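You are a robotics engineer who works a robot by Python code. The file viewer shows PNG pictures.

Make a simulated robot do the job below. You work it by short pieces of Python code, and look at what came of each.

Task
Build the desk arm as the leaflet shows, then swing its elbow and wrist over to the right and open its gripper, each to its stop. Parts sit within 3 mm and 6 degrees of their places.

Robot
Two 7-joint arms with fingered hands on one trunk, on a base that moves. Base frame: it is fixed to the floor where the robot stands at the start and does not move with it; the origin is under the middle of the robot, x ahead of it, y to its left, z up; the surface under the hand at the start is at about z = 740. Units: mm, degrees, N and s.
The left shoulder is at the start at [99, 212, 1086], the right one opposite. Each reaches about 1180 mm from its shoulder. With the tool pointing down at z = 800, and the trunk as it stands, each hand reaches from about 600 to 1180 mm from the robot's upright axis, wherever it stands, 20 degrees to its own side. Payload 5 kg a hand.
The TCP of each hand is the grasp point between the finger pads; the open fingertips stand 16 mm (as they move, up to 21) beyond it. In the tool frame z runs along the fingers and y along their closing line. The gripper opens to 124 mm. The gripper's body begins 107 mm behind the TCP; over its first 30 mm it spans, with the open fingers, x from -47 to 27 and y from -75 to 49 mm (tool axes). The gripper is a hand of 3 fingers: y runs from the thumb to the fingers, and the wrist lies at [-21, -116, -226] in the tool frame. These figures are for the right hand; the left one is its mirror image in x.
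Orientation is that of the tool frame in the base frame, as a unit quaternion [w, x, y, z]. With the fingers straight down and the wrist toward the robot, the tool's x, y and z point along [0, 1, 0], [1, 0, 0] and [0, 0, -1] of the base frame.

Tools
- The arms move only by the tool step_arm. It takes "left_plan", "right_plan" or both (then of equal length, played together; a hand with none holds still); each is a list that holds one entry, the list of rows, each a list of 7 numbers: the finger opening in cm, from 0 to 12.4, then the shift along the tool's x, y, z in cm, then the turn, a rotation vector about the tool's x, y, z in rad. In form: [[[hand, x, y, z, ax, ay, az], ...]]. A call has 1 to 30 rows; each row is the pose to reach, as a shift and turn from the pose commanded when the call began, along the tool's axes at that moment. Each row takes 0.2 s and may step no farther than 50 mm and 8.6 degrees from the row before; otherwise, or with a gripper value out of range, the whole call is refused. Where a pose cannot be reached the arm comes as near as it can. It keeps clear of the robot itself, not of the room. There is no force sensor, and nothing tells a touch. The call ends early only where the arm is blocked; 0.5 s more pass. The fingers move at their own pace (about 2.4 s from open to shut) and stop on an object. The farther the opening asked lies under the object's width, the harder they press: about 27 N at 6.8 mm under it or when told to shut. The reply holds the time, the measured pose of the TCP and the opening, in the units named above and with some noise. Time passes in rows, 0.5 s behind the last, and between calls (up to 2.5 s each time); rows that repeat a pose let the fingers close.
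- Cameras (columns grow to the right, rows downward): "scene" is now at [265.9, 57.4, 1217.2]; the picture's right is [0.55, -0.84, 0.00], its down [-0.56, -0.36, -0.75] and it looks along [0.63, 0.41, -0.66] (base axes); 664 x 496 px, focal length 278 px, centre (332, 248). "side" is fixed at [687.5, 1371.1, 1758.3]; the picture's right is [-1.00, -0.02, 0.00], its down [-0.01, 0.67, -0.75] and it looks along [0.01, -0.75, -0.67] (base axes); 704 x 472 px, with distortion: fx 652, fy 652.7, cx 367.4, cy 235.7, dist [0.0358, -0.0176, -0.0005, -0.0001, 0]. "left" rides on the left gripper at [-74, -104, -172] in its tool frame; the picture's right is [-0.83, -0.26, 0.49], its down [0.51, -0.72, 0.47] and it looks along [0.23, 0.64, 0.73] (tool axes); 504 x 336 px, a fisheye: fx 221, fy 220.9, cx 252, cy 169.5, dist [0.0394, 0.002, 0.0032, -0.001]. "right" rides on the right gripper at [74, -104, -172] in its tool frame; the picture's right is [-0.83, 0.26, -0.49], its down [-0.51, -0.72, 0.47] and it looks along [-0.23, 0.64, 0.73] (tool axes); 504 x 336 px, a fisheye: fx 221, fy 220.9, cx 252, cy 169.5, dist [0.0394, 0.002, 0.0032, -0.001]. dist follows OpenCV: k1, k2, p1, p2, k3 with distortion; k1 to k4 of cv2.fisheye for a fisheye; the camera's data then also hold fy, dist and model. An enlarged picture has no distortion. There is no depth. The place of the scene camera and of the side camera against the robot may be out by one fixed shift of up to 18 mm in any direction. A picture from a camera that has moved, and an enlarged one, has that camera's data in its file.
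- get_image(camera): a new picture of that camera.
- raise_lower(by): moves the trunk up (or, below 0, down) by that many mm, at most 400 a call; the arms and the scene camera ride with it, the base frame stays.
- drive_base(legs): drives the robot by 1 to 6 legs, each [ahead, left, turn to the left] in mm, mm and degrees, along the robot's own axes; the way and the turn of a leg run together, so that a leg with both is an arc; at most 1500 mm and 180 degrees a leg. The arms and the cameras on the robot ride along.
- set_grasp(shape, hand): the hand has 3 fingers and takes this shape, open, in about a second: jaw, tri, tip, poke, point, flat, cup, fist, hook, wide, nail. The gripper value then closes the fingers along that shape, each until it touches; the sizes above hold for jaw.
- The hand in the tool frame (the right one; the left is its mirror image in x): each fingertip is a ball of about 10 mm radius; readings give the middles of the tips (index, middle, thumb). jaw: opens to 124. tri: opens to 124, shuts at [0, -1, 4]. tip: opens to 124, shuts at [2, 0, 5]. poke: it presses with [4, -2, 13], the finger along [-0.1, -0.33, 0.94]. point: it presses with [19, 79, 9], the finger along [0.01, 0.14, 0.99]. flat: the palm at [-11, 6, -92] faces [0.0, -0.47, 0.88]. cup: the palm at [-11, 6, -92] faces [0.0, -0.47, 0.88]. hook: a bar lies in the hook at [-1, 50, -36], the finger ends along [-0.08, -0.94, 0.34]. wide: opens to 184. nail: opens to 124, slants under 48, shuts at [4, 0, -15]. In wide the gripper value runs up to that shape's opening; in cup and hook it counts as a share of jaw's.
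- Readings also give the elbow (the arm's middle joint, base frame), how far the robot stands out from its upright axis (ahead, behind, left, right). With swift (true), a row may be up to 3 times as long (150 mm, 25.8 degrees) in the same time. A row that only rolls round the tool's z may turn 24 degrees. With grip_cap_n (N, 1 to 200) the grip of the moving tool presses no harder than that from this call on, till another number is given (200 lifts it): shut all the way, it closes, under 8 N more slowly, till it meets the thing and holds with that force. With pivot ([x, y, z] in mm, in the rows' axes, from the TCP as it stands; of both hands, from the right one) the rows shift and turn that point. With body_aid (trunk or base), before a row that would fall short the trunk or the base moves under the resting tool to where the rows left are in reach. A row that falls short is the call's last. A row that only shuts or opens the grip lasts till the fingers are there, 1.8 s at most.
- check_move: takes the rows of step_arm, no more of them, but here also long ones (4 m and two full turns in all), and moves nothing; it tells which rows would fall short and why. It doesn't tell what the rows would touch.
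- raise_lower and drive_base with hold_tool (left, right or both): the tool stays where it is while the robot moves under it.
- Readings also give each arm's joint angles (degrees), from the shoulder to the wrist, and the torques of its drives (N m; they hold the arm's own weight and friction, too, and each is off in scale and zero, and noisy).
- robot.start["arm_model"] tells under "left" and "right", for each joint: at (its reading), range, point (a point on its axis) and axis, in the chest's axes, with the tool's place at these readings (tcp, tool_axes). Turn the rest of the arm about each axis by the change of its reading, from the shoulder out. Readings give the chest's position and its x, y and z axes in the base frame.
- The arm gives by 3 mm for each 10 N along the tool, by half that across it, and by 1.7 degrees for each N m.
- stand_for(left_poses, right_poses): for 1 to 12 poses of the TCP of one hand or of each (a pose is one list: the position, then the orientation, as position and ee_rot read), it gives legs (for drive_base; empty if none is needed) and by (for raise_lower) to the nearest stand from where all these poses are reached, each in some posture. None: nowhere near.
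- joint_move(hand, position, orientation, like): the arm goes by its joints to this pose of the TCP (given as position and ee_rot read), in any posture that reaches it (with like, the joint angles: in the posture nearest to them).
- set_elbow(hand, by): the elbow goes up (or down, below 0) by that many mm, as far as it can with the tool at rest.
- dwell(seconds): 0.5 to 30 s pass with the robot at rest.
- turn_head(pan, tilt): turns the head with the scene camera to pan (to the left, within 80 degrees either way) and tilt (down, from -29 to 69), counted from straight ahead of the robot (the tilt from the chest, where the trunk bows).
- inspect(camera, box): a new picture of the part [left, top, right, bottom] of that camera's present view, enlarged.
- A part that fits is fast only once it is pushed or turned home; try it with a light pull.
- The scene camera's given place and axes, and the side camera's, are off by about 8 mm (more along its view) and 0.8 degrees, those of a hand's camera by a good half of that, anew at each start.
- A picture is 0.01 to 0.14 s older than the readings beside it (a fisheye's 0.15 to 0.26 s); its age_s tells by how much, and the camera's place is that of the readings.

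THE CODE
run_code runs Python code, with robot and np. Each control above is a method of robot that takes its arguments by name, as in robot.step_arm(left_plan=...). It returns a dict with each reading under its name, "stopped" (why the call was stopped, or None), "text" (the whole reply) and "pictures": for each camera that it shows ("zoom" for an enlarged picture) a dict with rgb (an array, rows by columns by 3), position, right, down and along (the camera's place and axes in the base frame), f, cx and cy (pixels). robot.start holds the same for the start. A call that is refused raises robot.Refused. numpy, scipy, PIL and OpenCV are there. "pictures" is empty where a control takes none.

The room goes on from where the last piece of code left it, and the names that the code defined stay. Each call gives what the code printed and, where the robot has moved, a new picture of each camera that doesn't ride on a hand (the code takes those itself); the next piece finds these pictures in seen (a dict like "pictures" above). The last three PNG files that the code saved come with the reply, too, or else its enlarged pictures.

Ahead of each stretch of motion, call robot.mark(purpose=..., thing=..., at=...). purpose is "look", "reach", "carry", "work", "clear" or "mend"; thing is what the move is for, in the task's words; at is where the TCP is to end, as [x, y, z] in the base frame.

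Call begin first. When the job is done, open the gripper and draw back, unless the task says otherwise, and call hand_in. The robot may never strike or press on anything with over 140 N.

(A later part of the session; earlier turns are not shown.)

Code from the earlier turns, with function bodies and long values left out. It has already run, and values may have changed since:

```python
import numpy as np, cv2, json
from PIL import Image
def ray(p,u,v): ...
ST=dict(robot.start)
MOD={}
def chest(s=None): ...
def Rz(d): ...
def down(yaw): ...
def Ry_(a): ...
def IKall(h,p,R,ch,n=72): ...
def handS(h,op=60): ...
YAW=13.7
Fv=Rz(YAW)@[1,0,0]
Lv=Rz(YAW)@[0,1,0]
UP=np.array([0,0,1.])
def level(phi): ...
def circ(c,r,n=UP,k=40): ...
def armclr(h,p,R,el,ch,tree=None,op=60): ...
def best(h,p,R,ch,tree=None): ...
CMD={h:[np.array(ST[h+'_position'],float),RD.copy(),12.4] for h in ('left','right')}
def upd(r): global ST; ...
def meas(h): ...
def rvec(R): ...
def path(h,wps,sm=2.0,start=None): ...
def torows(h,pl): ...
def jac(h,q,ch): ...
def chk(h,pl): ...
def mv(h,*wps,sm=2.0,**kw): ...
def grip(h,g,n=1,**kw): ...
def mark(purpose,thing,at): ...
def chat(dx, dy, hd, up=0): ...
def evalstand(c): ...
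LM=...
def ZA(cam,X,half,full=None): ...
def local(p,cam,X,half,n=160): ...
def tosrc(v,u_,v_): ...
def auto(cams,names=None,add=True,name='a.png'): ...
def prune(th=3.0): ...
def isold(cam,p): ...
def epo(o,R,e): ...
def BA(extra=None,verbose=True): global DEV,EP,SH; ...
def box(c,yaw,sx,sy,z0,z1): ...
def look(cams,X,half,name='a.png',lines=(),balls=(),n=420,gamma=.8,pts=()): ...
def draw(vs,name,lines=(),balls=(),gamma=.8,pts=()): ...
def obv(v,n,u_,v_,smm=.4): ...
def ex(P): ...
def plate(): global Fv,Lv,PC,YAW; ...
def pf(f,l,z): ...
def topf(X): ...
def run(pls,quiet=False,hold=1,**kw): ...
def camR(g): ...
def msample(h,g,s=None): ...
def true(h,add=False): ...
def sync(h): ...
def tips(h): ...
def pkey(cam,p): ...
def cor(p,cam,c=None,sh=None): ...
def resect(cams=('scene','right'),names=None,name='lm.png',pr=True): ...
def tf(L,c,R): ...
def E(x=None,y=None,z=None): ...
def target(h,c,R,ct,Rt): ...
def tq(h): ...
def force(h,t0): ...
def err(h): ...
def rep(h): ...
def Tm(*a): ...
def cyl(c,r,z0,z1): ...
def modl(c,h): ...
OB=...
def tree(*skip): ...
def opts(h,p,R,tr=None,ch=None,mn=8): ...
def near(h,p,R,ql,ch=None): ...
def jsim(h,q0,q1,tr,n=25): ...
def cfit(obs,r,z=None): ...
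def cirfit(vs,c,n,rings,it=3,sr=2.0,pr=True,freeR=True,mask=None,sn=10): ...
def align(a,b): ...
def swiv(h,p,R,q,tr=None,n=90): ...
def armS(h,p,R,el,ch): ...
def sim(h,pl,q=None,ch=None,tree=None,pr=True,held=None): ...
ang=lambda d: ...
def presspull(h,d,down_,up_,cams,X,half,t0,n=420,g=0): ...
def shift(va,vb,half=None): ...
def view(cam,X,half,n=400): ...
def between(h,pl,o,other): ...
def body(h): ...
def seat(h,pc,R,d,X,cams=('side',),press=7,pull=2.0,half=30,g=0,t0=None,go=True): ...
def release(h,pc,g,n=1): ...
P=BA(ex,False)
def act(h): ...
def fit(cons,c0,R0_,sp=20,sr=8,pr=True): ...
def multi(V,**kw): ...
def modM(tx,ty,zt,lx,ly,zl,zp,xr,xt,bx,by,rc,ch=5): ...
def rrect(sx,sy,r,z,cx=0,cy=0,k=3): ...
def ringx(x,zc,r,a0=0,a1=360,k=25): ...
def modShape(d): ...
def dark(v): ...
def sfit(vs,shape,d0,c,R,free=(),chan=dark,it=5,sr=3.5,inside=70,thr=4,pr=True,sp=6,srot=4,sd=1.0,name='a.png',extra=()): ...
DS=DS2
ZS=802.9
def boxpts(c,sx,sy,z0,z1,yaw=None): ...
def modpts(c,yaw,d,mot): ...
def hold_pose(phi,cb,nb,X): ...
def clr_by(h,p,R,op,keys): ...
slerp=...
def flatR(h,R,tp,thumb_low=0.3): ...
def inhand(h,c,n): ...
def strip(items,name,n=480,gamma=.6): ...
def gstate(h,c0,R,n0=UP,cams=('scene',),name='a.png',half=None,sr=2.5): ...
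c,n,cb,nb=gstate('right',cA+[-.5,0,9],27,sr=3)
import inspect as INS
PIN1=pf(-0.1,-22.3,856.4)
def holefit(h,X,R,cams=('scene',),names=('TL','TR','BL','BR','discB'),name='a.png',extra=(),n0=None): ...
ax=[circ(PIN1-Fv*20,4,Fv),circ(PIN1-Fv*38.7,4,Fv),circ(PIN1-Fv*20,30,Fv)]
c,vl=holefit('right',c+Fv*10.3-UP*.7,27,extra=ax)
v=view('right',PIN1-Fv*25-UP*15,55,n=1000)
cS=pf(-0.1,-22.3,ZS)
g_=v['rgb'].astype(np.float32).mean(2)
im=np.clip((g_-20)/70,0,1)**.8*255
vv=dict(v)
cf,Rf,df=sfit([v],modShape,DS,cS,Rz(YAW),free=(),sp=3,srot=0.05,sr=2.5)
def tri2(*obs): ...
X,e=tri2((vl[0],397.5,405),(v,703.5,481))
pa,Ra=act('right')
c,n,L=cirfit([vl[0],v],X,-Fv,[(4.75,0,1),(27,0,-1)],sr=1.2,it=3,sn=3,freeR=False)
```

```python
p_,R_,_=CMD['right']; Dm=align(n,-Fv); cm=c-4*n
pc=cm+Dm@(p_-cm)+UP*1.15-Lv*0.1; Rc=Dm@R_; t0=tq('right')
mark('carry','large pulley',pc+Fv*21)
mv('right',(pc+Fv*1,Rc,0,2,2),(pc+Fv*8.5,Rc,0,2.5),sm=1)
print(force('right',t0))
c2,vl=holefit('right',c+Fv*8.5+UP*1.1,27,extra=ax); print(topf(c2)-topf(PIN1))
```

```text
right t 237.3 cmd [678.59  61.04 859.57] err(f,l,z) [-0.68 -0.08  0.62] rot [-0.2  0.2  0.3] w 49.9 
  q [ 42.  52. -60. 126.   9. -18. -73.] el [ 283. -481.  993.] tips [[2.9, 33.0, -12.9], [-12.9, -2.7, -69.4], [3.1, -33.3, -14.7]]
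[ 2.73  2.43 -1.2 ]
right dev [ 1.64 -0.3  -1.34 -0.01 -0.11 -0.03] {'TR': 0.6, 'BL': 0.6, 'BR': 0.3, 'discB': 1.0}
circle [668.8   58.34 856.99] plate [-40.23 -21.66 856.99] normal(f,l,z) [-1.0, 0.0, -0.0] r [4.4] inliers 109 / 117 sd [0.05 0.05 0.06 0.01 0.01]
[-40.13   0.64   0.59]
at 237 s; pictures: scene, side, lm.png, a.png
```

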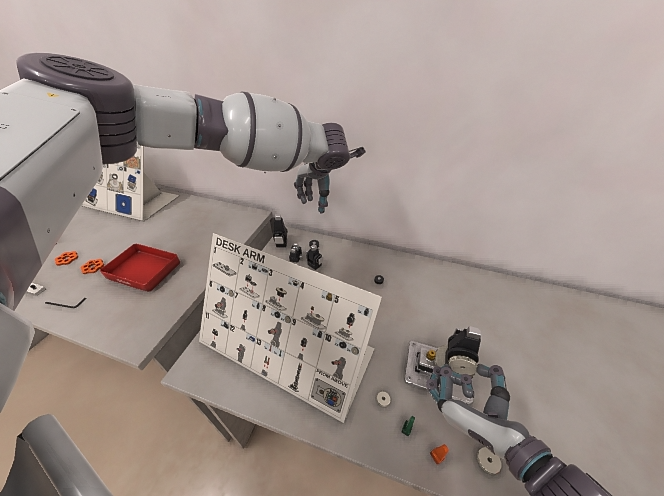

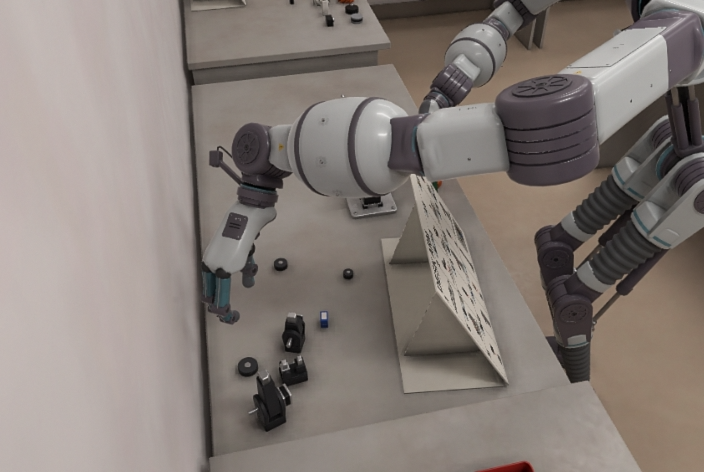

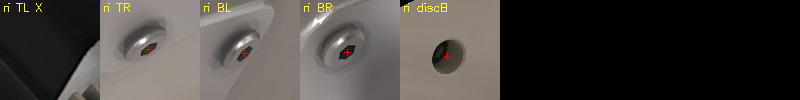

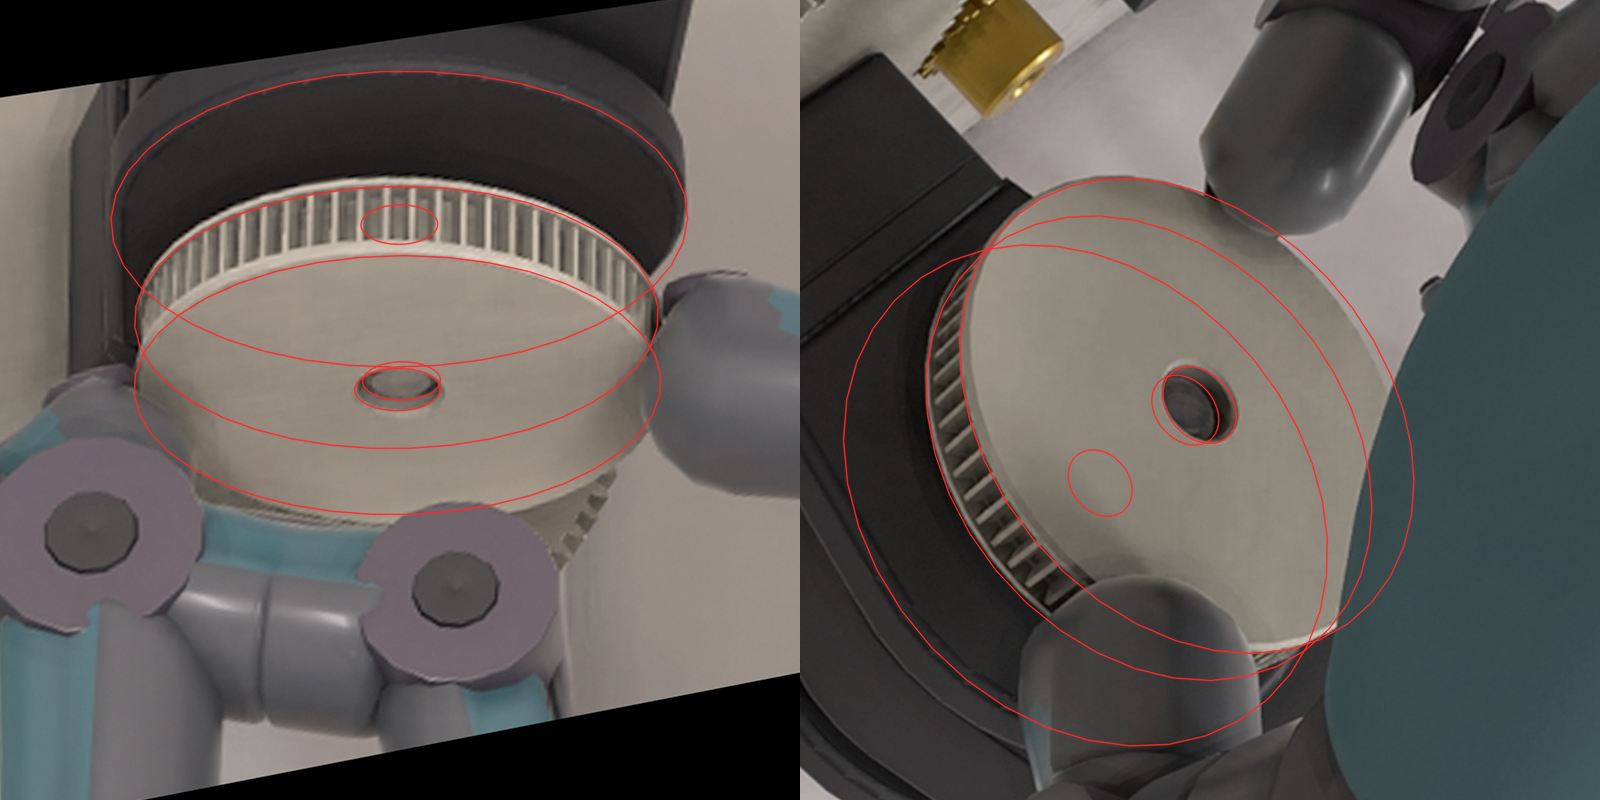

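```python
ph=pc+Fv*(8.5+12.1)-Lv*.2-UP*.2
mark('work','large pulley',ph+Fv*3)
mv('right',(ph,Rc,0,4),(ph+Fv*3,Rc,0,2),sm=1)
print(force('right',t0))
c2,vl=holefit('right',PIN1-Fv*28,27,extra=ax); print(topf(c2)-topf(PIN1))
```

```text
right t 238.8 cmd [693.29  64.49 859.37] err(f,l,z) [-3.28 -0.21  0.2 ] rot [-0.3  0.3  0.4] w 49.2 
  q [ 45.  52. -61. 124.  11. -18. -73.] el [ 293. -479.  996.] tips [[2.6, 32.7, -14.1], [-12.9, -2.7, -69.4], [3.1, -33.3, -14.7]]
[11.71  2.57 -1.95]
right dev [ 0.54 -1.73  0.68  0.03  0.   -0.01] {'TR': 0.2, 'BL': 0.5, 'BR': 0.9}
circle [679.67  60.57 856.44] plate [-29.14 -22.13 856.44] normal(f,l,z) [-1.0, 0.0, 0.0] r [4.78] inliers 80 / 81 sd [0.06 0.05 0.04 0.01 0.01]
[-29.04   0.17   0.04]
at 239 s; pictures: scene, side, lm.png, a.png
```

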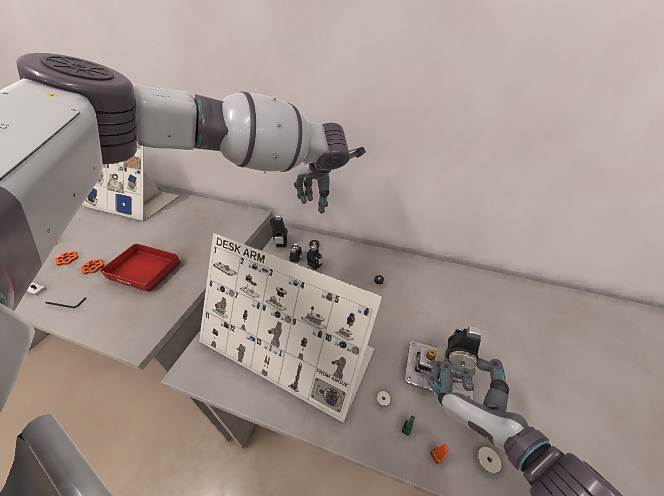

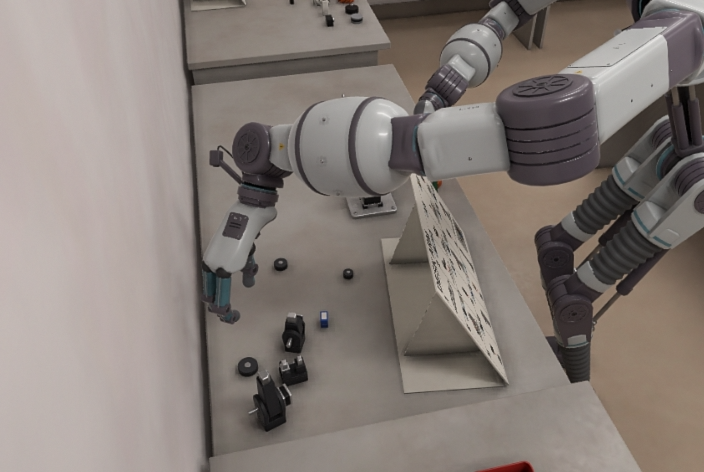

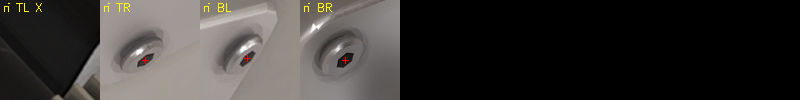

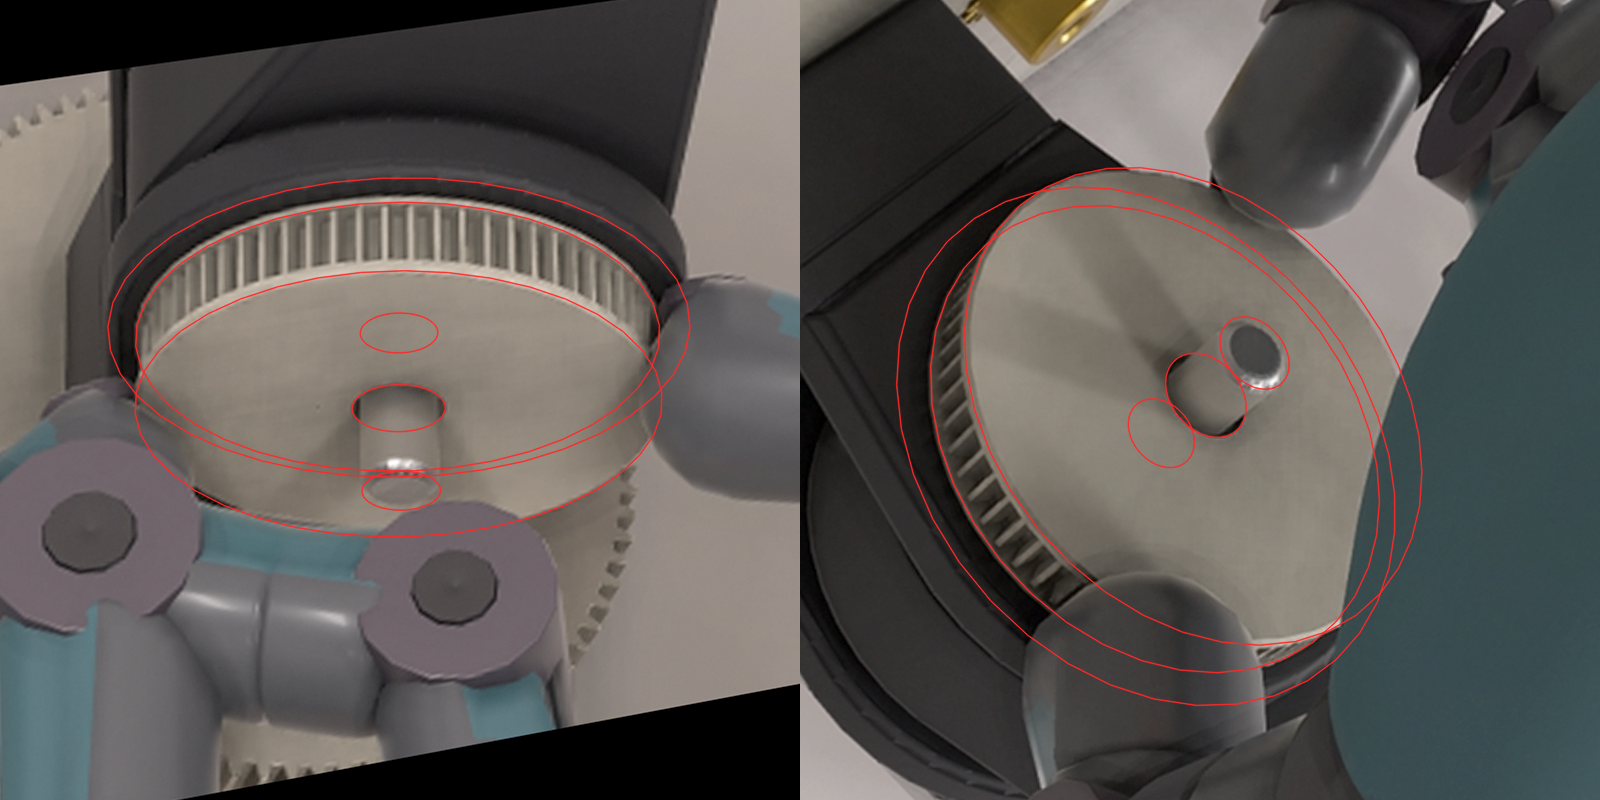

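```python
pcon=ph-Fv*1.0
va,vb=seat('right',pcon,Rc,Fv,PIN1-Fv*28,cams=('scene',),press=6.5,pull=2.0,half=36,t0=t0)
print(ST['right_fingertips'])
c2,vl=holefit('right',PIN1-Fv*29,27,extra=ax,name='b.png'); print(topf(c2)-topf(PIN1))
```

```text
press err [-4.24  0.08 -0.22] F [12.46  0.83  0.21] w 47.6
pull err [ 1.05 -0.29 -0.43] F [ 3.63  2.57 -1.9 ] w 50.1
moved [(array([0.  , 0.36]), 0.88)]
[[3.0, 33.0, -13.9], [-12.9, -2.7, -69.4], [3.1, -33.3, -14.7]]
right dev [ 0.54 -0.6  -0.45  0.09 -0.01 -0.02] {'TR': 0.6, 'BL': 0.6, 'BR': 0.6}
circle [679.65  60.47 856.22] plate [-29.18 -22.22 856.22] normal(f,l,z) [-1.0, 0.0, 0.0] r [4.76] inliers 77 / 78 sd [0.06 0.05 0.04 0.01 0.01]
[-29.08   0.08  -0.18]
at 241 s; pictures: scene, side, lm.png, a.png, b.png
```

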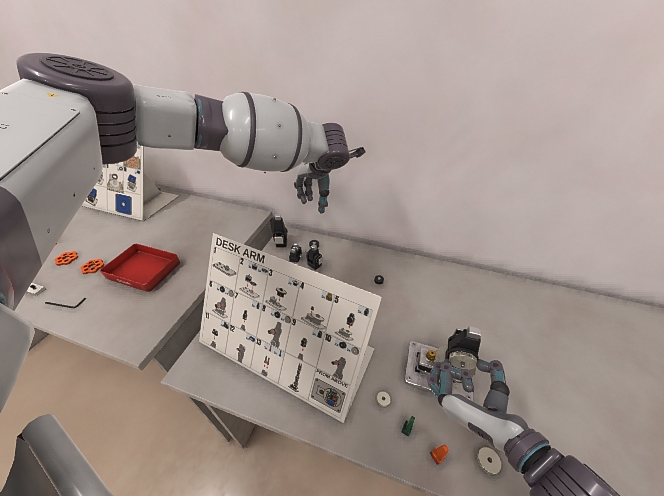

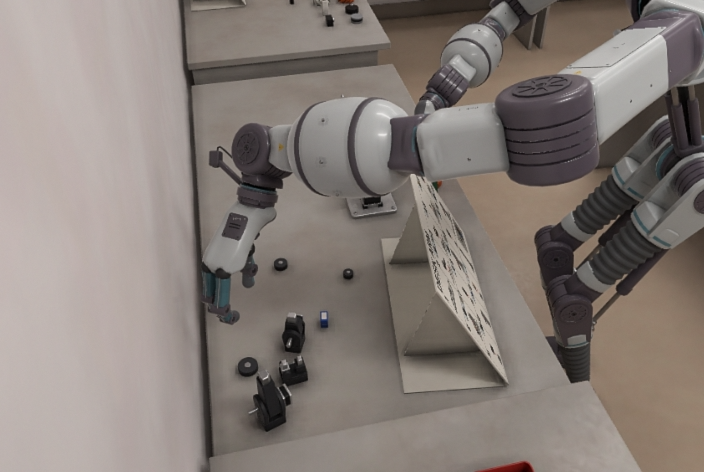

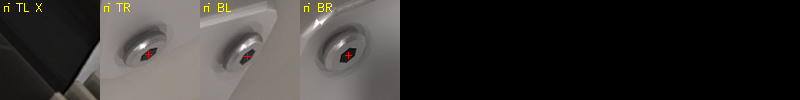

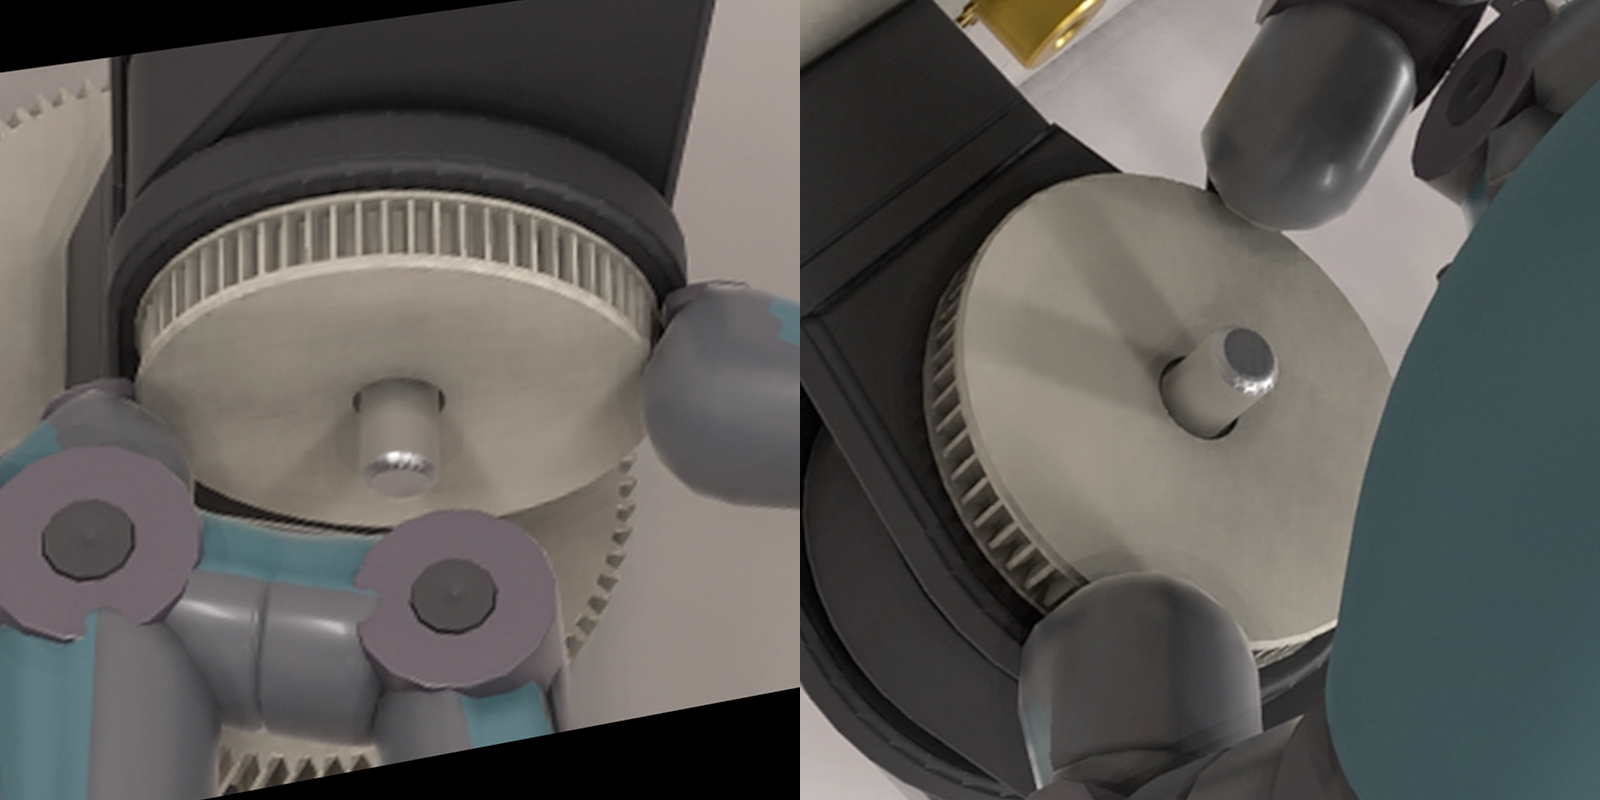

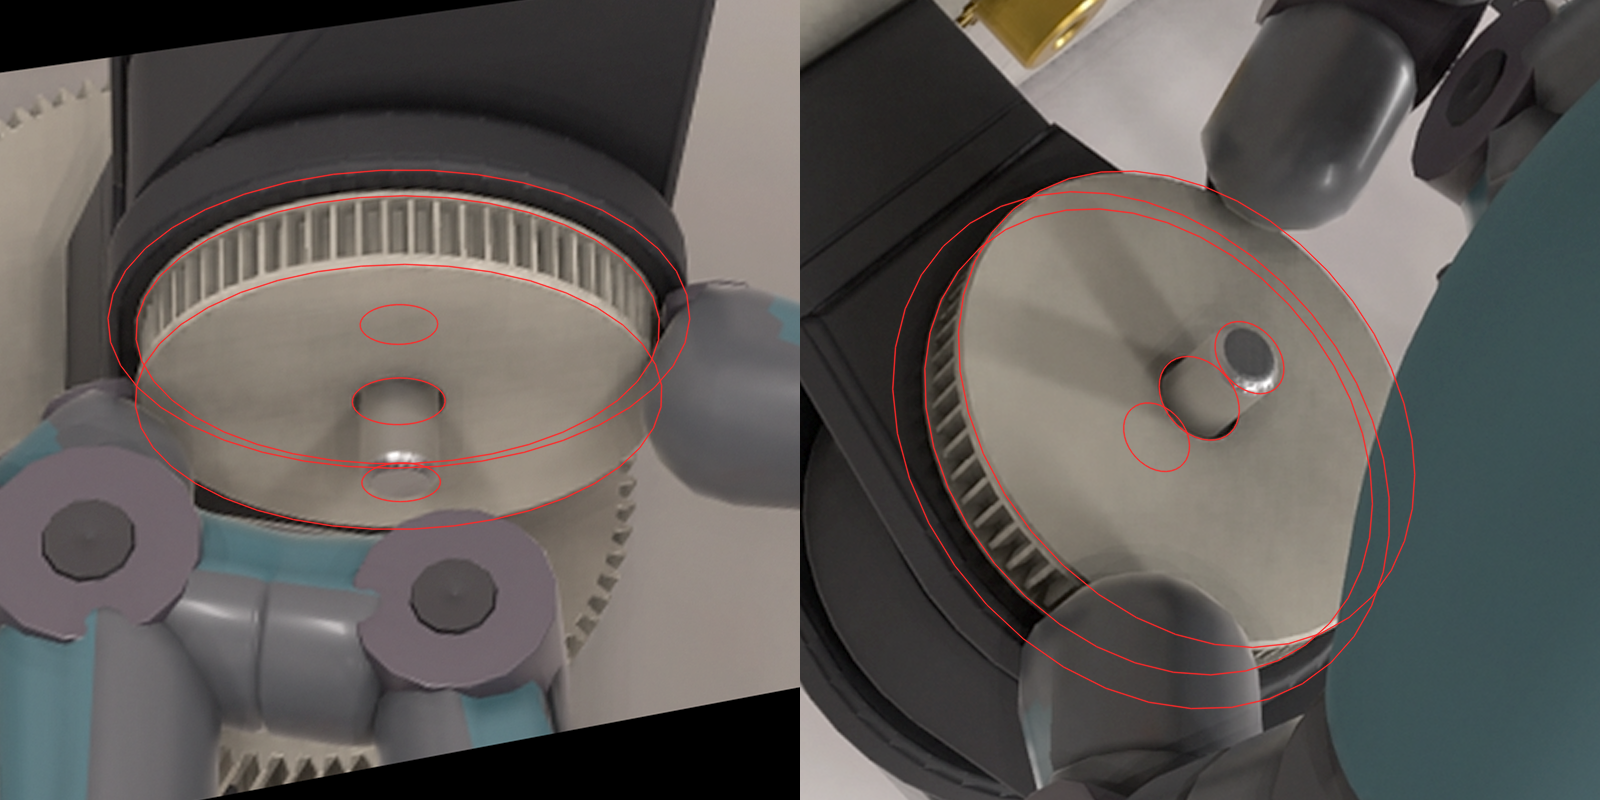

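```python
OB['disc1']=np.vstack([circ(PIN1-Fv*f_,r_,Fv,30) for f_,r_ in ((21,27),(29,27),(29,18),(41,19),(41,8))])
p_,R_,_=CMD['right']; tr=tree('table')
pw=np.array([730,-150,890.]); Rw=down(60)
plr=[(p_-Fv*1.5,R_,5.7),(p_-Fv*5,R_,5.7)]
plr+=path('right',[(p_-Fv*38,R_,5.7,14),(p_-Fv*40-Lv*60+UP*25,slerp(R_,Rw,.15),5.7,30),(pw,Rw,5.7,35)],start=[p_-Fv*5,R_,5.7])
o=sim('right',plr,tree=tr); print([int(x[4]) for x in o])
c1=P['cap1'].copy(); Rl=down(72)
pgl=c1-Rl@np.array([3.7,0.5,0]); pgl[2]=758.5
pll=path('left',[(pgl+[0,0,26],Rl,5.0,22)])
o=sim('left',pll,tree=tr); print([int(x[4]) for x in o]); print(clr_by('left',pgl,Rl,50,['elb','palm','wr','wall']))
mark('clear','large pulley',pw)
run({'right':plr})
mark('reach','large cap',pgl)
run({'left':pll})
resect(('scene','side','left'))
pa,Ra=act('left'); tp=np.array(ST['left_fingertips'])@Ra.T+pa; print(pa-CMD['left'][0])
vs=look(['side','left'],c1+[0,0,5],48,n=700,balls=tp,lines=[circ(c1,19),circ(c1-[0,0,12.5],19)],gamma=.6)
```

```text
right 21 rows; end q [ 57.  59. -41. 112.  79. -62. -23.] elbow [ 332. -518. 1079.] maxerr 0.2 margin 11 hand -8 arm 138 dq 6
[-7, -6, -6, 0, 8, 5, 2, 8, 15, 17, 26, 36, 46, 54, 63, 74, 86, 100, 116, 128, 133]
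left 9 rows; end q [ 107.   47. -117.   72.   56.  -69.  114.] elbow [ 504.  632. 1233.] maxerr 0.2 margin 30 hand 19 arm 71 dq 2
[23, 22, 22, 22, 20, 20, 20, 20, 19]
{'elb': (35, [20, 57, -50]), 'palm': (49, [16, 35, 5]), 'wr': (38, [0, -43, -60]), 'wall': (19, [-14, 53, -50])}
right t 245.3 cmd [ 730. -150.  890.] err(f,l,z) [ 1.45 -0.55  0.88] rot [0.  0.  0.6] w 57.0 
  q [ 58.  59. -42. 112.  79. -62. -23.] el [ 334. -522. 1078.] tips [[2.5, 38.3, -7.1], [-12.8, -3.9, -56.8], [1.8, -40.3, -9.2]]
left t 247.6 cmd [922.35 612.57 784.5 ] err(f,l,z) [-1.44 -0.76  1.24] rot [-0.1  0.   0.2] w 50.6 
  q [ 107.   47. -116.   72.   56.  -70.  114.] el [ 504.  632. 1232.] tips [[-7.5, 33.5, 5.3], [15.7, 34.8, 4.6], [-0.5, -35.4, 3.0]]
scene dev [-0.13 -0.05 -0.29 -0.   -0.01  0.02] {'TL': 0.1, 'BL': 0.2, 'BR': 0.0, 'discB': 0.2, 'disc3': 0.3, 'cap1': 0.1, 'cap2': 0.2}
side dev [ 0.04 -0.08  0.21  0.01  0.01  0.03] {'cap1': 0.4, 'cap3': 0.4}
left dev [ 0.39 -0.46  0.08  0.06  0.05 -0.01] {'cap1': 0.2}
[-0.4  -0.94  1.03]
at 248 s; pictures: scene, side, lm.png, a.png
```

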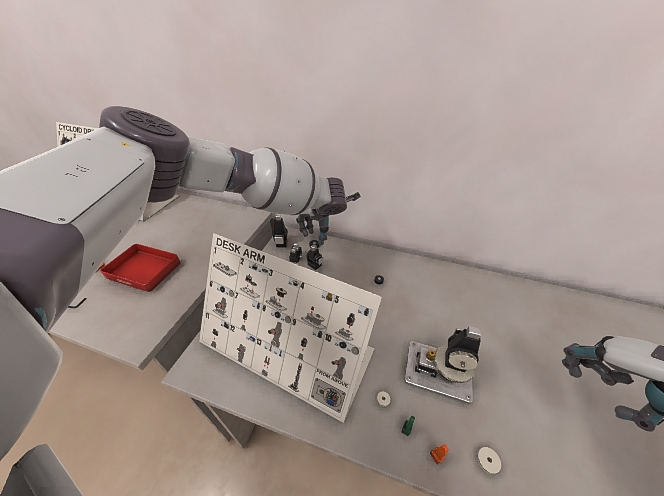

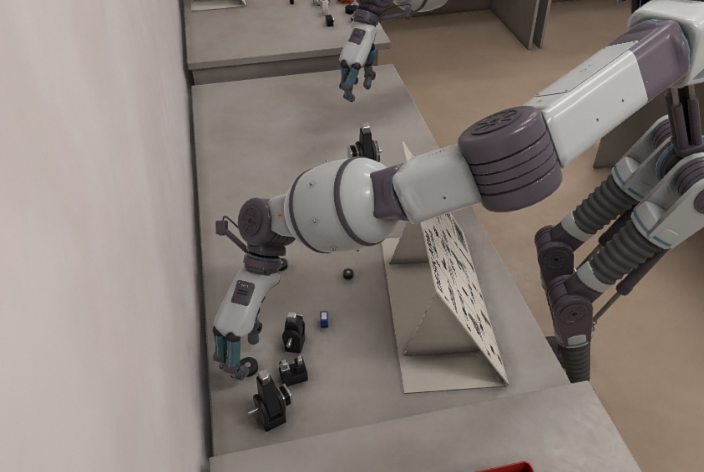

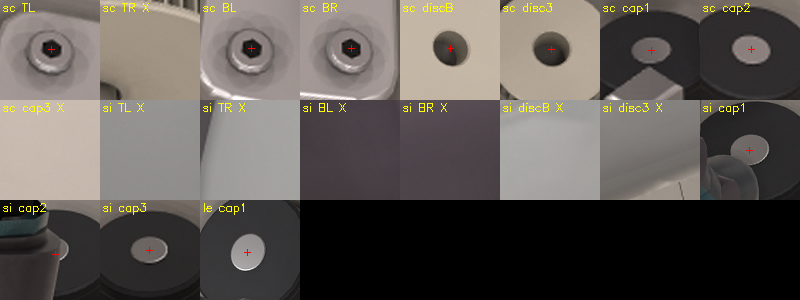

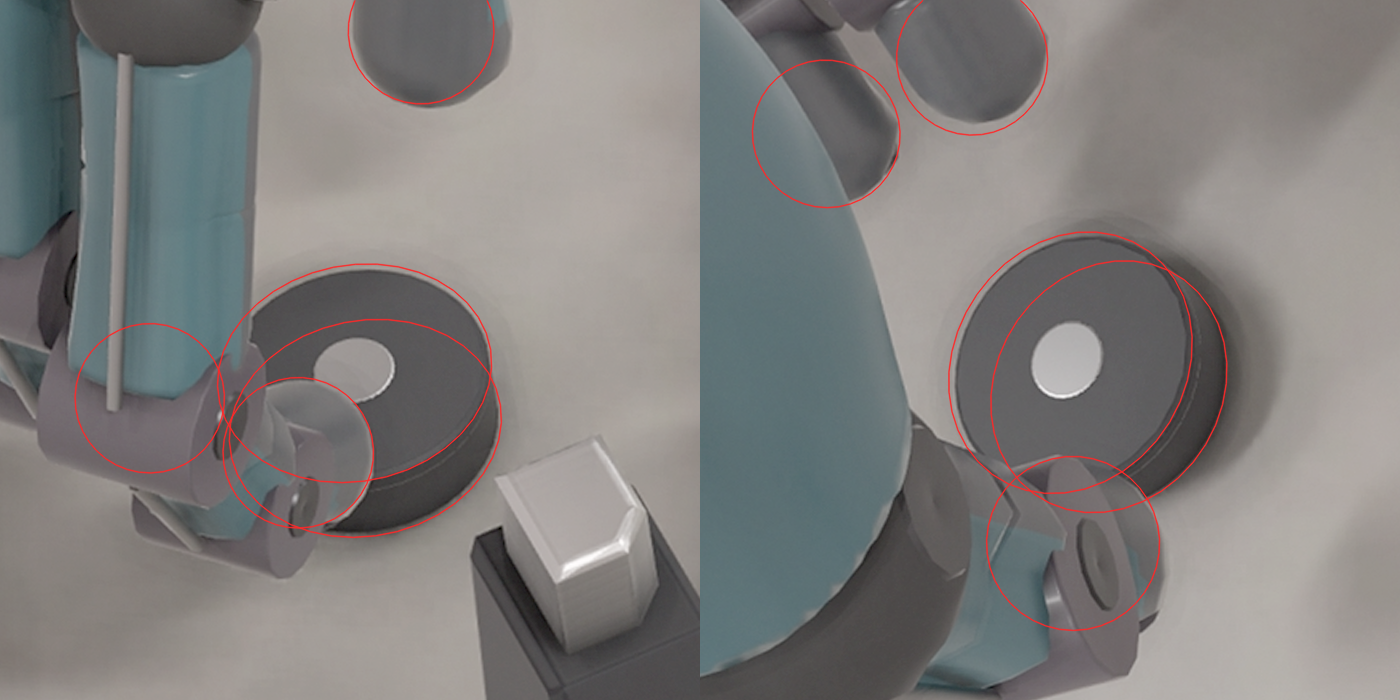

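```python
def levR(R,tp,dz=(0,0,0)):
    b=np.array(tp,float)+np.outer(dz,[0,0,1]); n=np.cross(b[0]-b[2],b[1]-b[2]); n/=np.linalg.norm(n); n*=np.sign(n[2])
    return align(R@n,-UP)@R,(b@n).mean()
Rl2,dz=levR(Rl,[[-7.5,26,5.2],[15.8,26,4.9],[-.3,-27,3.3]]); print(dz,np.degrees(rvec(Rl.T@Rl2)))
pgl=c1-Rl2@np.array([4.0,1.2,7]); pgl[2]=740+14.3+dz; pgl-=np.array([-0.6,-0.9,1.0]); print(pgl)
mv('left',(pgl+[0,0,7],Rl2,4.6,10),(pgl,Rl2,4.6,5),sm=1.5,hold=0,quiet=True)
grip('left',0,n=3,hold=0,grip_cap_n=12)
LM.pop('cap1')
mark('carry','large cap',PIN1-Fv*45)
assert ST['left_gripper_width']<38
mv('left',(pgl+[0,0,14],None,0,7),sm=1)
def capstate(h,c0,R,n0=UP,cams=('side',),name='a.png',rd=None,sr=2.0,names=None,sn=10):
    cams=tuple(cams)+(h,); resect(cams,pr=False,names=names)
    pa,Ra=act(h); tp=np.array(ST[h+'_fingertips'])@Ra.T+pa
    vs=look(cams,c0,R+16,n=640); vl=[v for v in vs.values() if v]
    c,n,L=cirfit(vl,c0,n0,[(rd or R*.29,0,-1),(R-.6,-.6,1)],sr=sr,it=4,sn=sn)
    print('hand err',pa-CMD[h][0],'tips (radial,height)',[(float(np.linalg.norm(np.cross(t-c,n)).round(1)),float(((t-c)@n).round(1))) for t in tp],'in hand',Ra.T@(c-pa),(Ra.T@n).round(3).tolist())
    draw(vl,name,L+[circ(c-12.5*n,R,n)],tp,gamma=.6); return c,n,Ra.T@(c-pa),Ra.T@n
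c,n,cb,nb=capstate('left',c1+[0,0,14],19,cams=('side','scene'))
```

```text
4.214036948440661 [-1.95 -0.74 -0.  ]
[922.86 612.51 757.51]
left t 250.4 cmd [922.86 612.51 757.51] err(f,l,z) [-0.68  0.78  1.13] rot [0.2 0.2 0.1] w 30.1 
  q [ 104.   46. -116.   70.   53.  -68.  117.] el [ 508.  621. 1213.] tips [[-8.8, 22.0, 5.3], [15.7, 24.0, 5.6], [0.0, -26.3, 3.5]]
left t 251.4 cmd [922.86 612.51 771.51] err(f,l,z) [-1.36  0.6  -0.91] rot [0.  0.2 0.1] w 29.3 
  q [ 106.   47. -117.   72.   54.  -69.  117.] el [ 507.  627. 1225.] tips [[-8.8, 22.0, 5.3], [16.3, 22.4, 5.1], [0.0, -26.3, 3.5]]
left no landmarks
circle [917.77 614.45 765.13] plate [335.59 457.92 765.13] normal(f,l,z) [0.008, 0.026, 1.0] r [ 5.6  18.19] inliers 168 / 199 sd [0.04 0.04 0.04 0.31 0.44]
hand err [-1.77  0.01 -1.  ] tips (radial,height) [(24.8, 1.4), (25.1, 1.5), (27.3, 0.3)] in hand [3.8  0.63 5.37] [-0.004, 0.059, -0.998]
at 251 s; pictures: scene, side, lm.png, a.png
```

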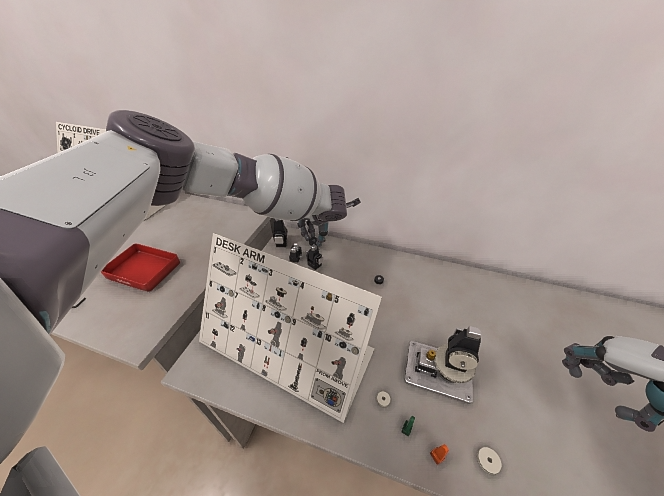

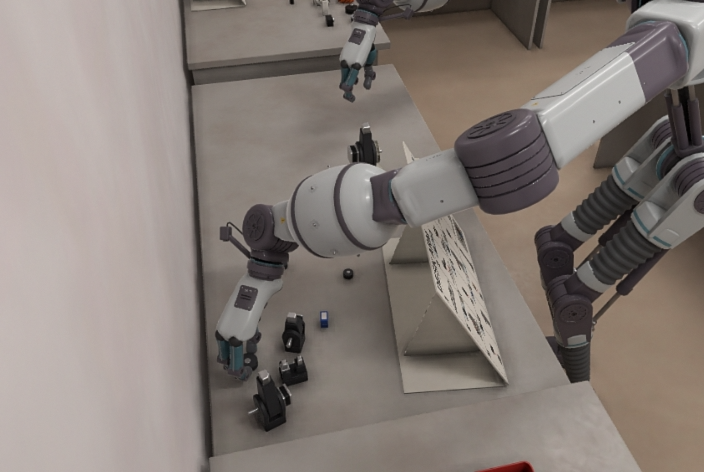

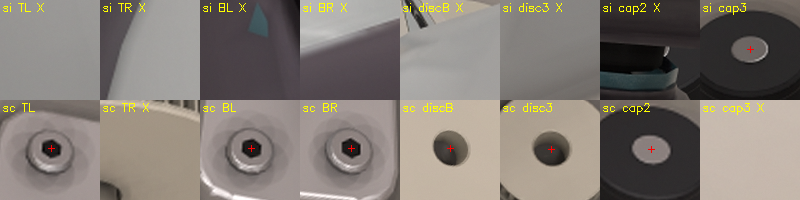

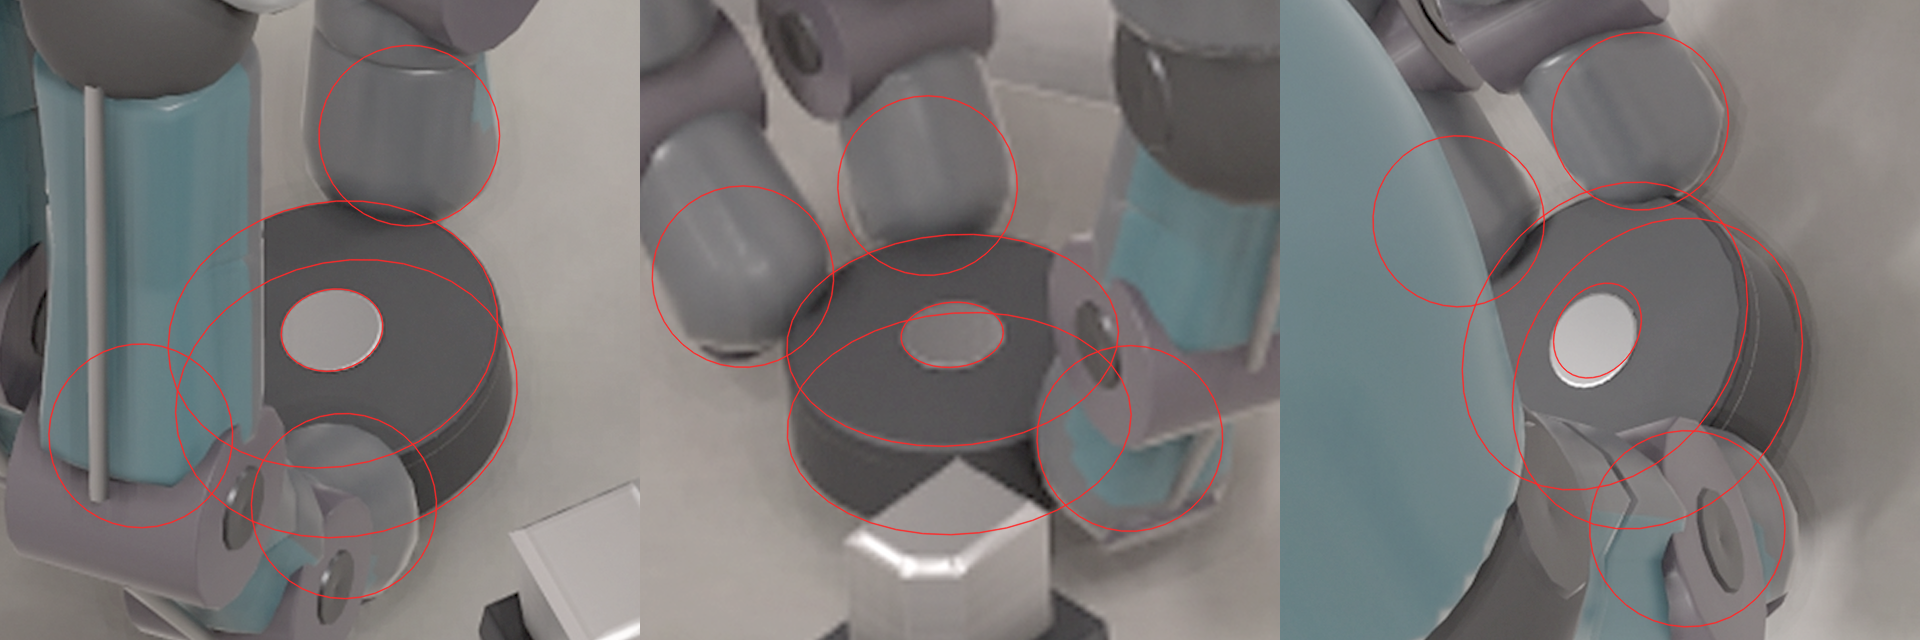

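```python
cbL=np.array([4.2,0.0,6.0]); nbL=np.array([0,.05,-1.]); nbL/=np.linalg.norm(nbL)
tr=tree('table'); p_,R_,_=CMD['left']
for phi in (10,25,40,55):
    pe,Re=hold_pose(phi,cbL,nbL,PIN1-Fv*(38.7+12.5+10))
    ph_,_=hold_pose(phi,cbL,nbL,PIN1-Fv*41.5)
    print(phi,np.degrees(np.linalg.norm(rvec(Re@R_.T))),clr_by('left',ph_,Re,30,['orange','green','table','leaf']),opts('left',pe,Re,tr))
    wps=[(p_+[-5,-12,70],None,0,25),(np.array([860,480,960.]),slerp(R_,Re,.12),0,42),(np.array([770,230,1020.]),slerp(R_,Re,.45),0,45),(np.array([660,80,985.]),slerp(R_,Re,.85),0,40),(pe-Fv*12+UP*35,Re,0,30),(pe,Re,0,15)]
    pl=path('left',wps,sm=2.5); o=sim('left',pl,tree=tr,held=38); print([int(x[4]) for x in o]); print([int(x[5]) for x in o])
```

```text
10 165.2984285786183 {'orange': (18, [10, 15, -128]), 'green': (34, [5, -50, -120]), 'table': (35, [-74, -104, -172]), 'leaf': (76, [-74, -104, -172])} [([0, 1, -27, 124, -2, -19, -105], 833, 19, 109), ([10, 17, -40, 124, 140, 27, 125], 826, 19, 109)]
left 32 rows; end q [  99.   17. -140.  124.  -36.  -97.   25.] elbow [ 603.  418. 1149.] maxerr 0.3 margin -5 hand 12 arm 40 dq 11
[22, 24, 27, 33, 46, 59, 83, 102, 122, 122, 101, 92, 85, 88, 79, 81, 84, 82, 82, 83, 68, 56, 47, 39, 32, 30, 31, 22, 20, 16, 13, 12]
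[62, 70, 82, 95, 103, 112, 122, 132, 134, 123, 103, 93, 95, 107, 122, 132, 139, 144, 148, 153, 156, 158, 158, 151, 133, 106, 78, 63, 54, 46, 42, 40]
25 175.87851060426124 {'orange': (16, [10, 15, -128]), 'green': (48, [3, -46, -100]), 'table': (67, [-14, 47, -50]), 'leaf': (78, [-74, -104, -172])} [([1, 0, -29, 127, -12, -33, -109], 829, 17, 123), ([17, 20, -47, 127, 147, 44, 113], 827, 17, 123)]
left 33 rows; end q [ 105.   12. -142.  127.  -21.  -96.   18.] elbow [ 623.  380. 1193.] maxerr 0.2 margin 1 hand 12 arm 51 dq 10
[22, 24, 27, 33, 46, 59, 81, 100, 119, 129, 110, 99, 93, 88, 78, 78, 85, 84, 81, 82, 70, 56, 47, 39, 33, 27, 29, 25, 18, 19, 16, 13, 12]
[62, 70, 82, 95, 104, 113, 124, 134, 137, 131, 111, 101, 101, 109, 121, 130, 136, 140, 145, 151, 155, 158, 160, 159, 155, 141, 121, 95, 80, 69, 59, 53, 50]
40 173.50594756170636 {'orange': (13, [10, 15, -128]), 'green': (58, [12, -8, -139]), 'table': (60, [-14, 47, -50]), 'leaf': (89, [-74, -104, -172])} [([3, -2, -31, 128, -20, -46, -115], 826, 16, 133), ([31, 25, -61, 128, 150, 65, 111], 847, 14, 121)]
left 33 rows; end q [-13. -42. -12. 128.  12. -42. 177.] elbow [-21. -23. 980.] maxerr 0.2 margin -19 hand 4 arm 36 dq 32
[22, 24, 27, 34, 49, 58, 73, 96, 118, 133, 149, 142, 121, 100, 82, 63, 43, 23, 15, 4, 22, 48, 37, 32, 28, 29, 34, 19, 19, 19, 15, 13, 11]
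[62, 70, 81, 95, 109, 124, 139, 155, 165, 170, 173, 175, 137, 76, 61, 45, 35, 38, 49, 68, 93, 122, 145, 156, 168, 178, 185, 190, 175, 156, 144, 135, 133]
55 162.94642139346786 {'orange': (11, [10, 15, -128]), 'green': (59, [10, 15, -128]), 'table': (55, [-14, 47, -50]), 'leaf': (106, [-74, -104, -172])} [([5, -5, -34, 127, -29, -57, -122], 823, 16, 141), ([13, 6, -41, 127, 150, 64, 71], 809, 13, 141)]
left 32 rows; end q [-14. -44. -15. 127.  -8. -41. 178.] elbow [-17. -39. 996.] maxerr 0.3 margin -21 hand 6 arm 40 dq 36
[22, 24, 27, 34, 48, 58, 73, 96, 121, 144, 155, 136, 115, 94, 75, 55, 34, 18, 11, 18, 42, 38, 30, 30, 29, 33, 18, 19, 19, 13, 8, 5]
[62, 69, 81, 95, 108, 121, 137, 152, 161, 167, 169, 172, 121, 75, 59, 45, 40, 49, 65, 88, 119, 154, 176, 189, 199, 206, 208, 185, 166, 152, 144, 141]
at 251 s; pictures: none, as the robot has not moved
```

```python
print(MOD['left']['rng'])
for phi in (-10,10,25,40,55):
    pe,Re=hold_pose(phi,cbL,nbL,PIN1-Fv*50)
    Q,EL,mg=IKall('left',pe,Re,chest(),36)
    print('phi',phi)
    for q,e,m in zip(Q,EL,mg):
        if q[5]<0 and m>0: print('  ',q.round().astype(int).tolist(),e.round().astype(int).tolist(),int(m),int(armclr('left',pe,Re,e,chest(),tr,30)[1]))
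```

```text
[[ -66.  170.]
 [ -23.  147.]
 [-147.  147.]
 [   2.  144.]
 [-164.  164.]
 [-115.  115.]
 [-172.  172.]]
phi -10
   [2, 5, -27, 119, -53, -2, -35] [16, 327, 828] 25 82
   [6, 12, -34, 119, -81, -10, -2] [50, 383, 826] 25 82
   [11, 19, -41, 119, -82, -19, 3] [92, 433, 829] 25 82
   [17, 25, -49, 119, -80, -28, 7] [140, 477, 840] 25 82
   [25, 30, -58, 119, -78, -37, 10] [193, 512, 856] 25 82
   [34, 34, -68, 119, -76, -45, 13] [249, 537, 878] 25 82
   [43, 36, -79, 119, -73, -54, 16] [307, 553, 905] 25 75
   [53, 37, -91, 119, -71, -62, 19] [364, 558, 937] 25 61
   [64, 36, -102, 119, -67, -71, 23] [420, 552, 971] 25 49
   [73, 33, -113, 119, -64, -79, 26] [471, 535, 1008] 25 39
   [82, 29, -123, 119, -60, -87, 31] [518, 509, 1045] 23 23
   [89, 24, -132, 119, -55, -94, 35] [558, 473, 1083] 14 21
   [95, 18, -140, 119, -50, -101, 41] [590, 428, 1119] 6 22
phi 10
   [-4, -11, -19, 124, 28, -23, -142] [-22, 200, 853] 12 100
   [-1, -3, -23, 124, 10, -20, -119] [-4, 263, 836] 20 100
   [3, 5, -29, 124, -11, -20, -92] [24, 324, 826] 20 100
   [7, 12, -35, 124, -29, -23, -69] [60, 380, 823] 20 100
   [13, 19, -41, 124, -40, -29, -52] [104, 432, 827] 20 100
   [19, 25, -49, 124, -47, -35, -39] [154, 476, 839] 20 100
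   [27, 30, -58, 124, -50, -42, -29] [208, 512, 858] 20 100
   [36, 34, -68, 124, -52, -49, -21] [265, 538, 882] 20 97
   [46, 36, -79, 124, -52, -56, -14] [323, 553, 913] 20 83
   [56, 37, -90, 124, -51, -63, -8] [381, 559, 948] 20 70
   [67, 36, -102, 124, -50, -70, -1] [436, 553, 986] 20 59
   [77, 33, -113, 124, -47, -77, 5] [487, 536, 1027] 20 38
   [85, 29, -123, 124, -44, -83, 11] [532, 509, 1069] 20 24
   [93, 24, -132, 124, -40, -90, 18] [571, 472, 1111] 15 35
   [99, 18, -139, 124, -36, -95, 25] [601, 428, 1151] 7 36
   [105, 11, -146, 124, -31, -100, 33] [622, 376, 1189] 1 37
   [-6, -19, -14, 124, 39, -28, -160] [-31, 138, 876] 4 100
phi 25
   [-3, -12, -21, 126, 5, -33, -135] [-14, 190, 852] 11 116
   [0, -4, -25, 126, -6, -33, -117] [7, 252, 833] 17 116
   [5, 4, -31, 126, -15, -34, -101] [37, 313, 822] 17 116
   [9, 11, -36, 126, -24, -37, -86] [75, 369, 818] 17 116
   [15, 17, -43, 126, -30, -41, -73] [120, 420, 823] 17 116
   [22, 23, -50, 126, -34, -46, -62] [171, 464, 835] 17 116
   [29, 28, -59, 126, -36, -52, -52] [226, 500, 855] 17 114
   [38, 32, -69, 126, -38, -57, -43] [283, 526, 881] 17 100
   [48, 35, -79, 126, -38, -63, -35] [341, 542, 914] 17 86
   [59, 35, -90, 126, -37, -69, -27] [398, 548, 951] 17 73
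   [69, 34, -101, 126, -36, -74, -19] [452, 542, 993] 17 51
   [79, 32, -112, 126, -34, -79, -11] [501, 526, 1037] 17 32
   [88, 28, -121, 126, -31, -84, -3] [545, 499, 1082] 17 27
   [95, 23, -130, 126, -28, -89, 5] [581, 463, 1128] 17 44
   [102, 17, -137, 126, -24, -93, 13] [609, 419, 1171] 9 44
   [108, 11, -144, 126, -19, -96, 22] [628, 367, 1213] 3 48
   [-6, -20, -16, 126, 15, -34, -151] [-25, 128, 878] 3 116
phi 40
   [-2, -14, -24, 127, -11, -42, -135] [-3, 175, 852] 9 127
   [2, -6, -28, 127, -17, -45, -122] [21, 236, 831] 16 127
   [7, 2, -33, 127, -21, -48, -109] [53, 295, 818] 16 127
   [12, 9, -38, 127, -25, -51, -98] [93, 350, 813] 16 127
   [18, 15, -45, 127, -27, -55, -88] [140, 401, 817] 16 127
   [24, 21, -52, 127, -28, -60, -78] [192, 444, 829] 16 127
   [32, 26, -60, 127, -29, -64, -69] [247, 480, 849] 16 113
   [41, 29, -69, 127, -29, -68, -60] [304, 506, 877] 16 98
   [50, 32, -79, 127, -28, -73, -52] [361, 522, 911] 16 85
   [61, 33, -90, 127, -26, -77, -43] [417, 528, 951] 16 63
   [71, 32, -100, 127, -24, -81, -34] [469, 523, 995] 16 38
   [80, 30, -110, 127, -21, -84, -26] [517, 507, 1043] 16 23
   [89, 26, -119, 127, -18, -88, -17] [558, 482, 1091] 16 28
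   [97, 21, -128, 127, -14, -90, -8] [592, 447, 1140] 16 48
   [104, 16, -135, 127, -10, -92, 1] [617, 404, 1187] 12 50
   [110, 9, -141, 127, -6, -93, 10] [632, 354, 1232] 5 58
   [115, 2, -147, 127, -2, -94, 19] [638, 299, 1272] 0 76
   [-5, -22, -19, 127, -4, -41, -148] [-17, 114, 880] 1 127
phi 55
   [0, -16, -26, 127, -24, -51, -138] [10, 155, 853] 7 135
   [4, -8, -31, 127, -27, -55, -128] [36, 214, 830] 14 135
   [9, -1, -35, 127, -28, -59, -118] [71, 271, 815] 17 135
   [14, 6, -41, 127, -29, -64, -109] [112, 325, 809] 17 135
   [20, 12, -47, 127, -28, -68, -100] [160, 375, 812] 17 135
   [27, 18, -54, 127, -27, -73, -91] [212, 417, 823] 17 126
   [35, 22, -61, 127, -26, -77, -83] [268, 452, 844] 17 110
   [43, 26, -70, 127, -24, -81, -74] [325, 478, 872] 17 95
   [52, 28, -79, 127, -21, -84, -66] [381, 494, 907] 17 75
   [62, 29, -89, 127, -18, -87, -57] [435, 500, 949] 17 48
   [72, 28, -99, 127, -14, -90, -48] [486, 496, 995] 17 26
   [81, 26, -108, 127, -10, -92, -39] [531, 482, 1044] 17 13
   [90, 23, -117, 127, -6, -93, -30] [570, 458, 1095] 17 28
   [98, 19, -125, 127, -1, -93, -21] [601, 425, 1147] 17 50
   [105, 13, -132, 127, 3, -93, -12] [623, 384, 1197] 15 56
   [111, 7, -138, 127, 7, -92, -2] [635, 336, 1245] 8 71
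   [117, 0, -144, 127, 12, -91, 7] [638, 283, 1288] 3 94
at 251 s; pictures: none, as the robot has not moved
```

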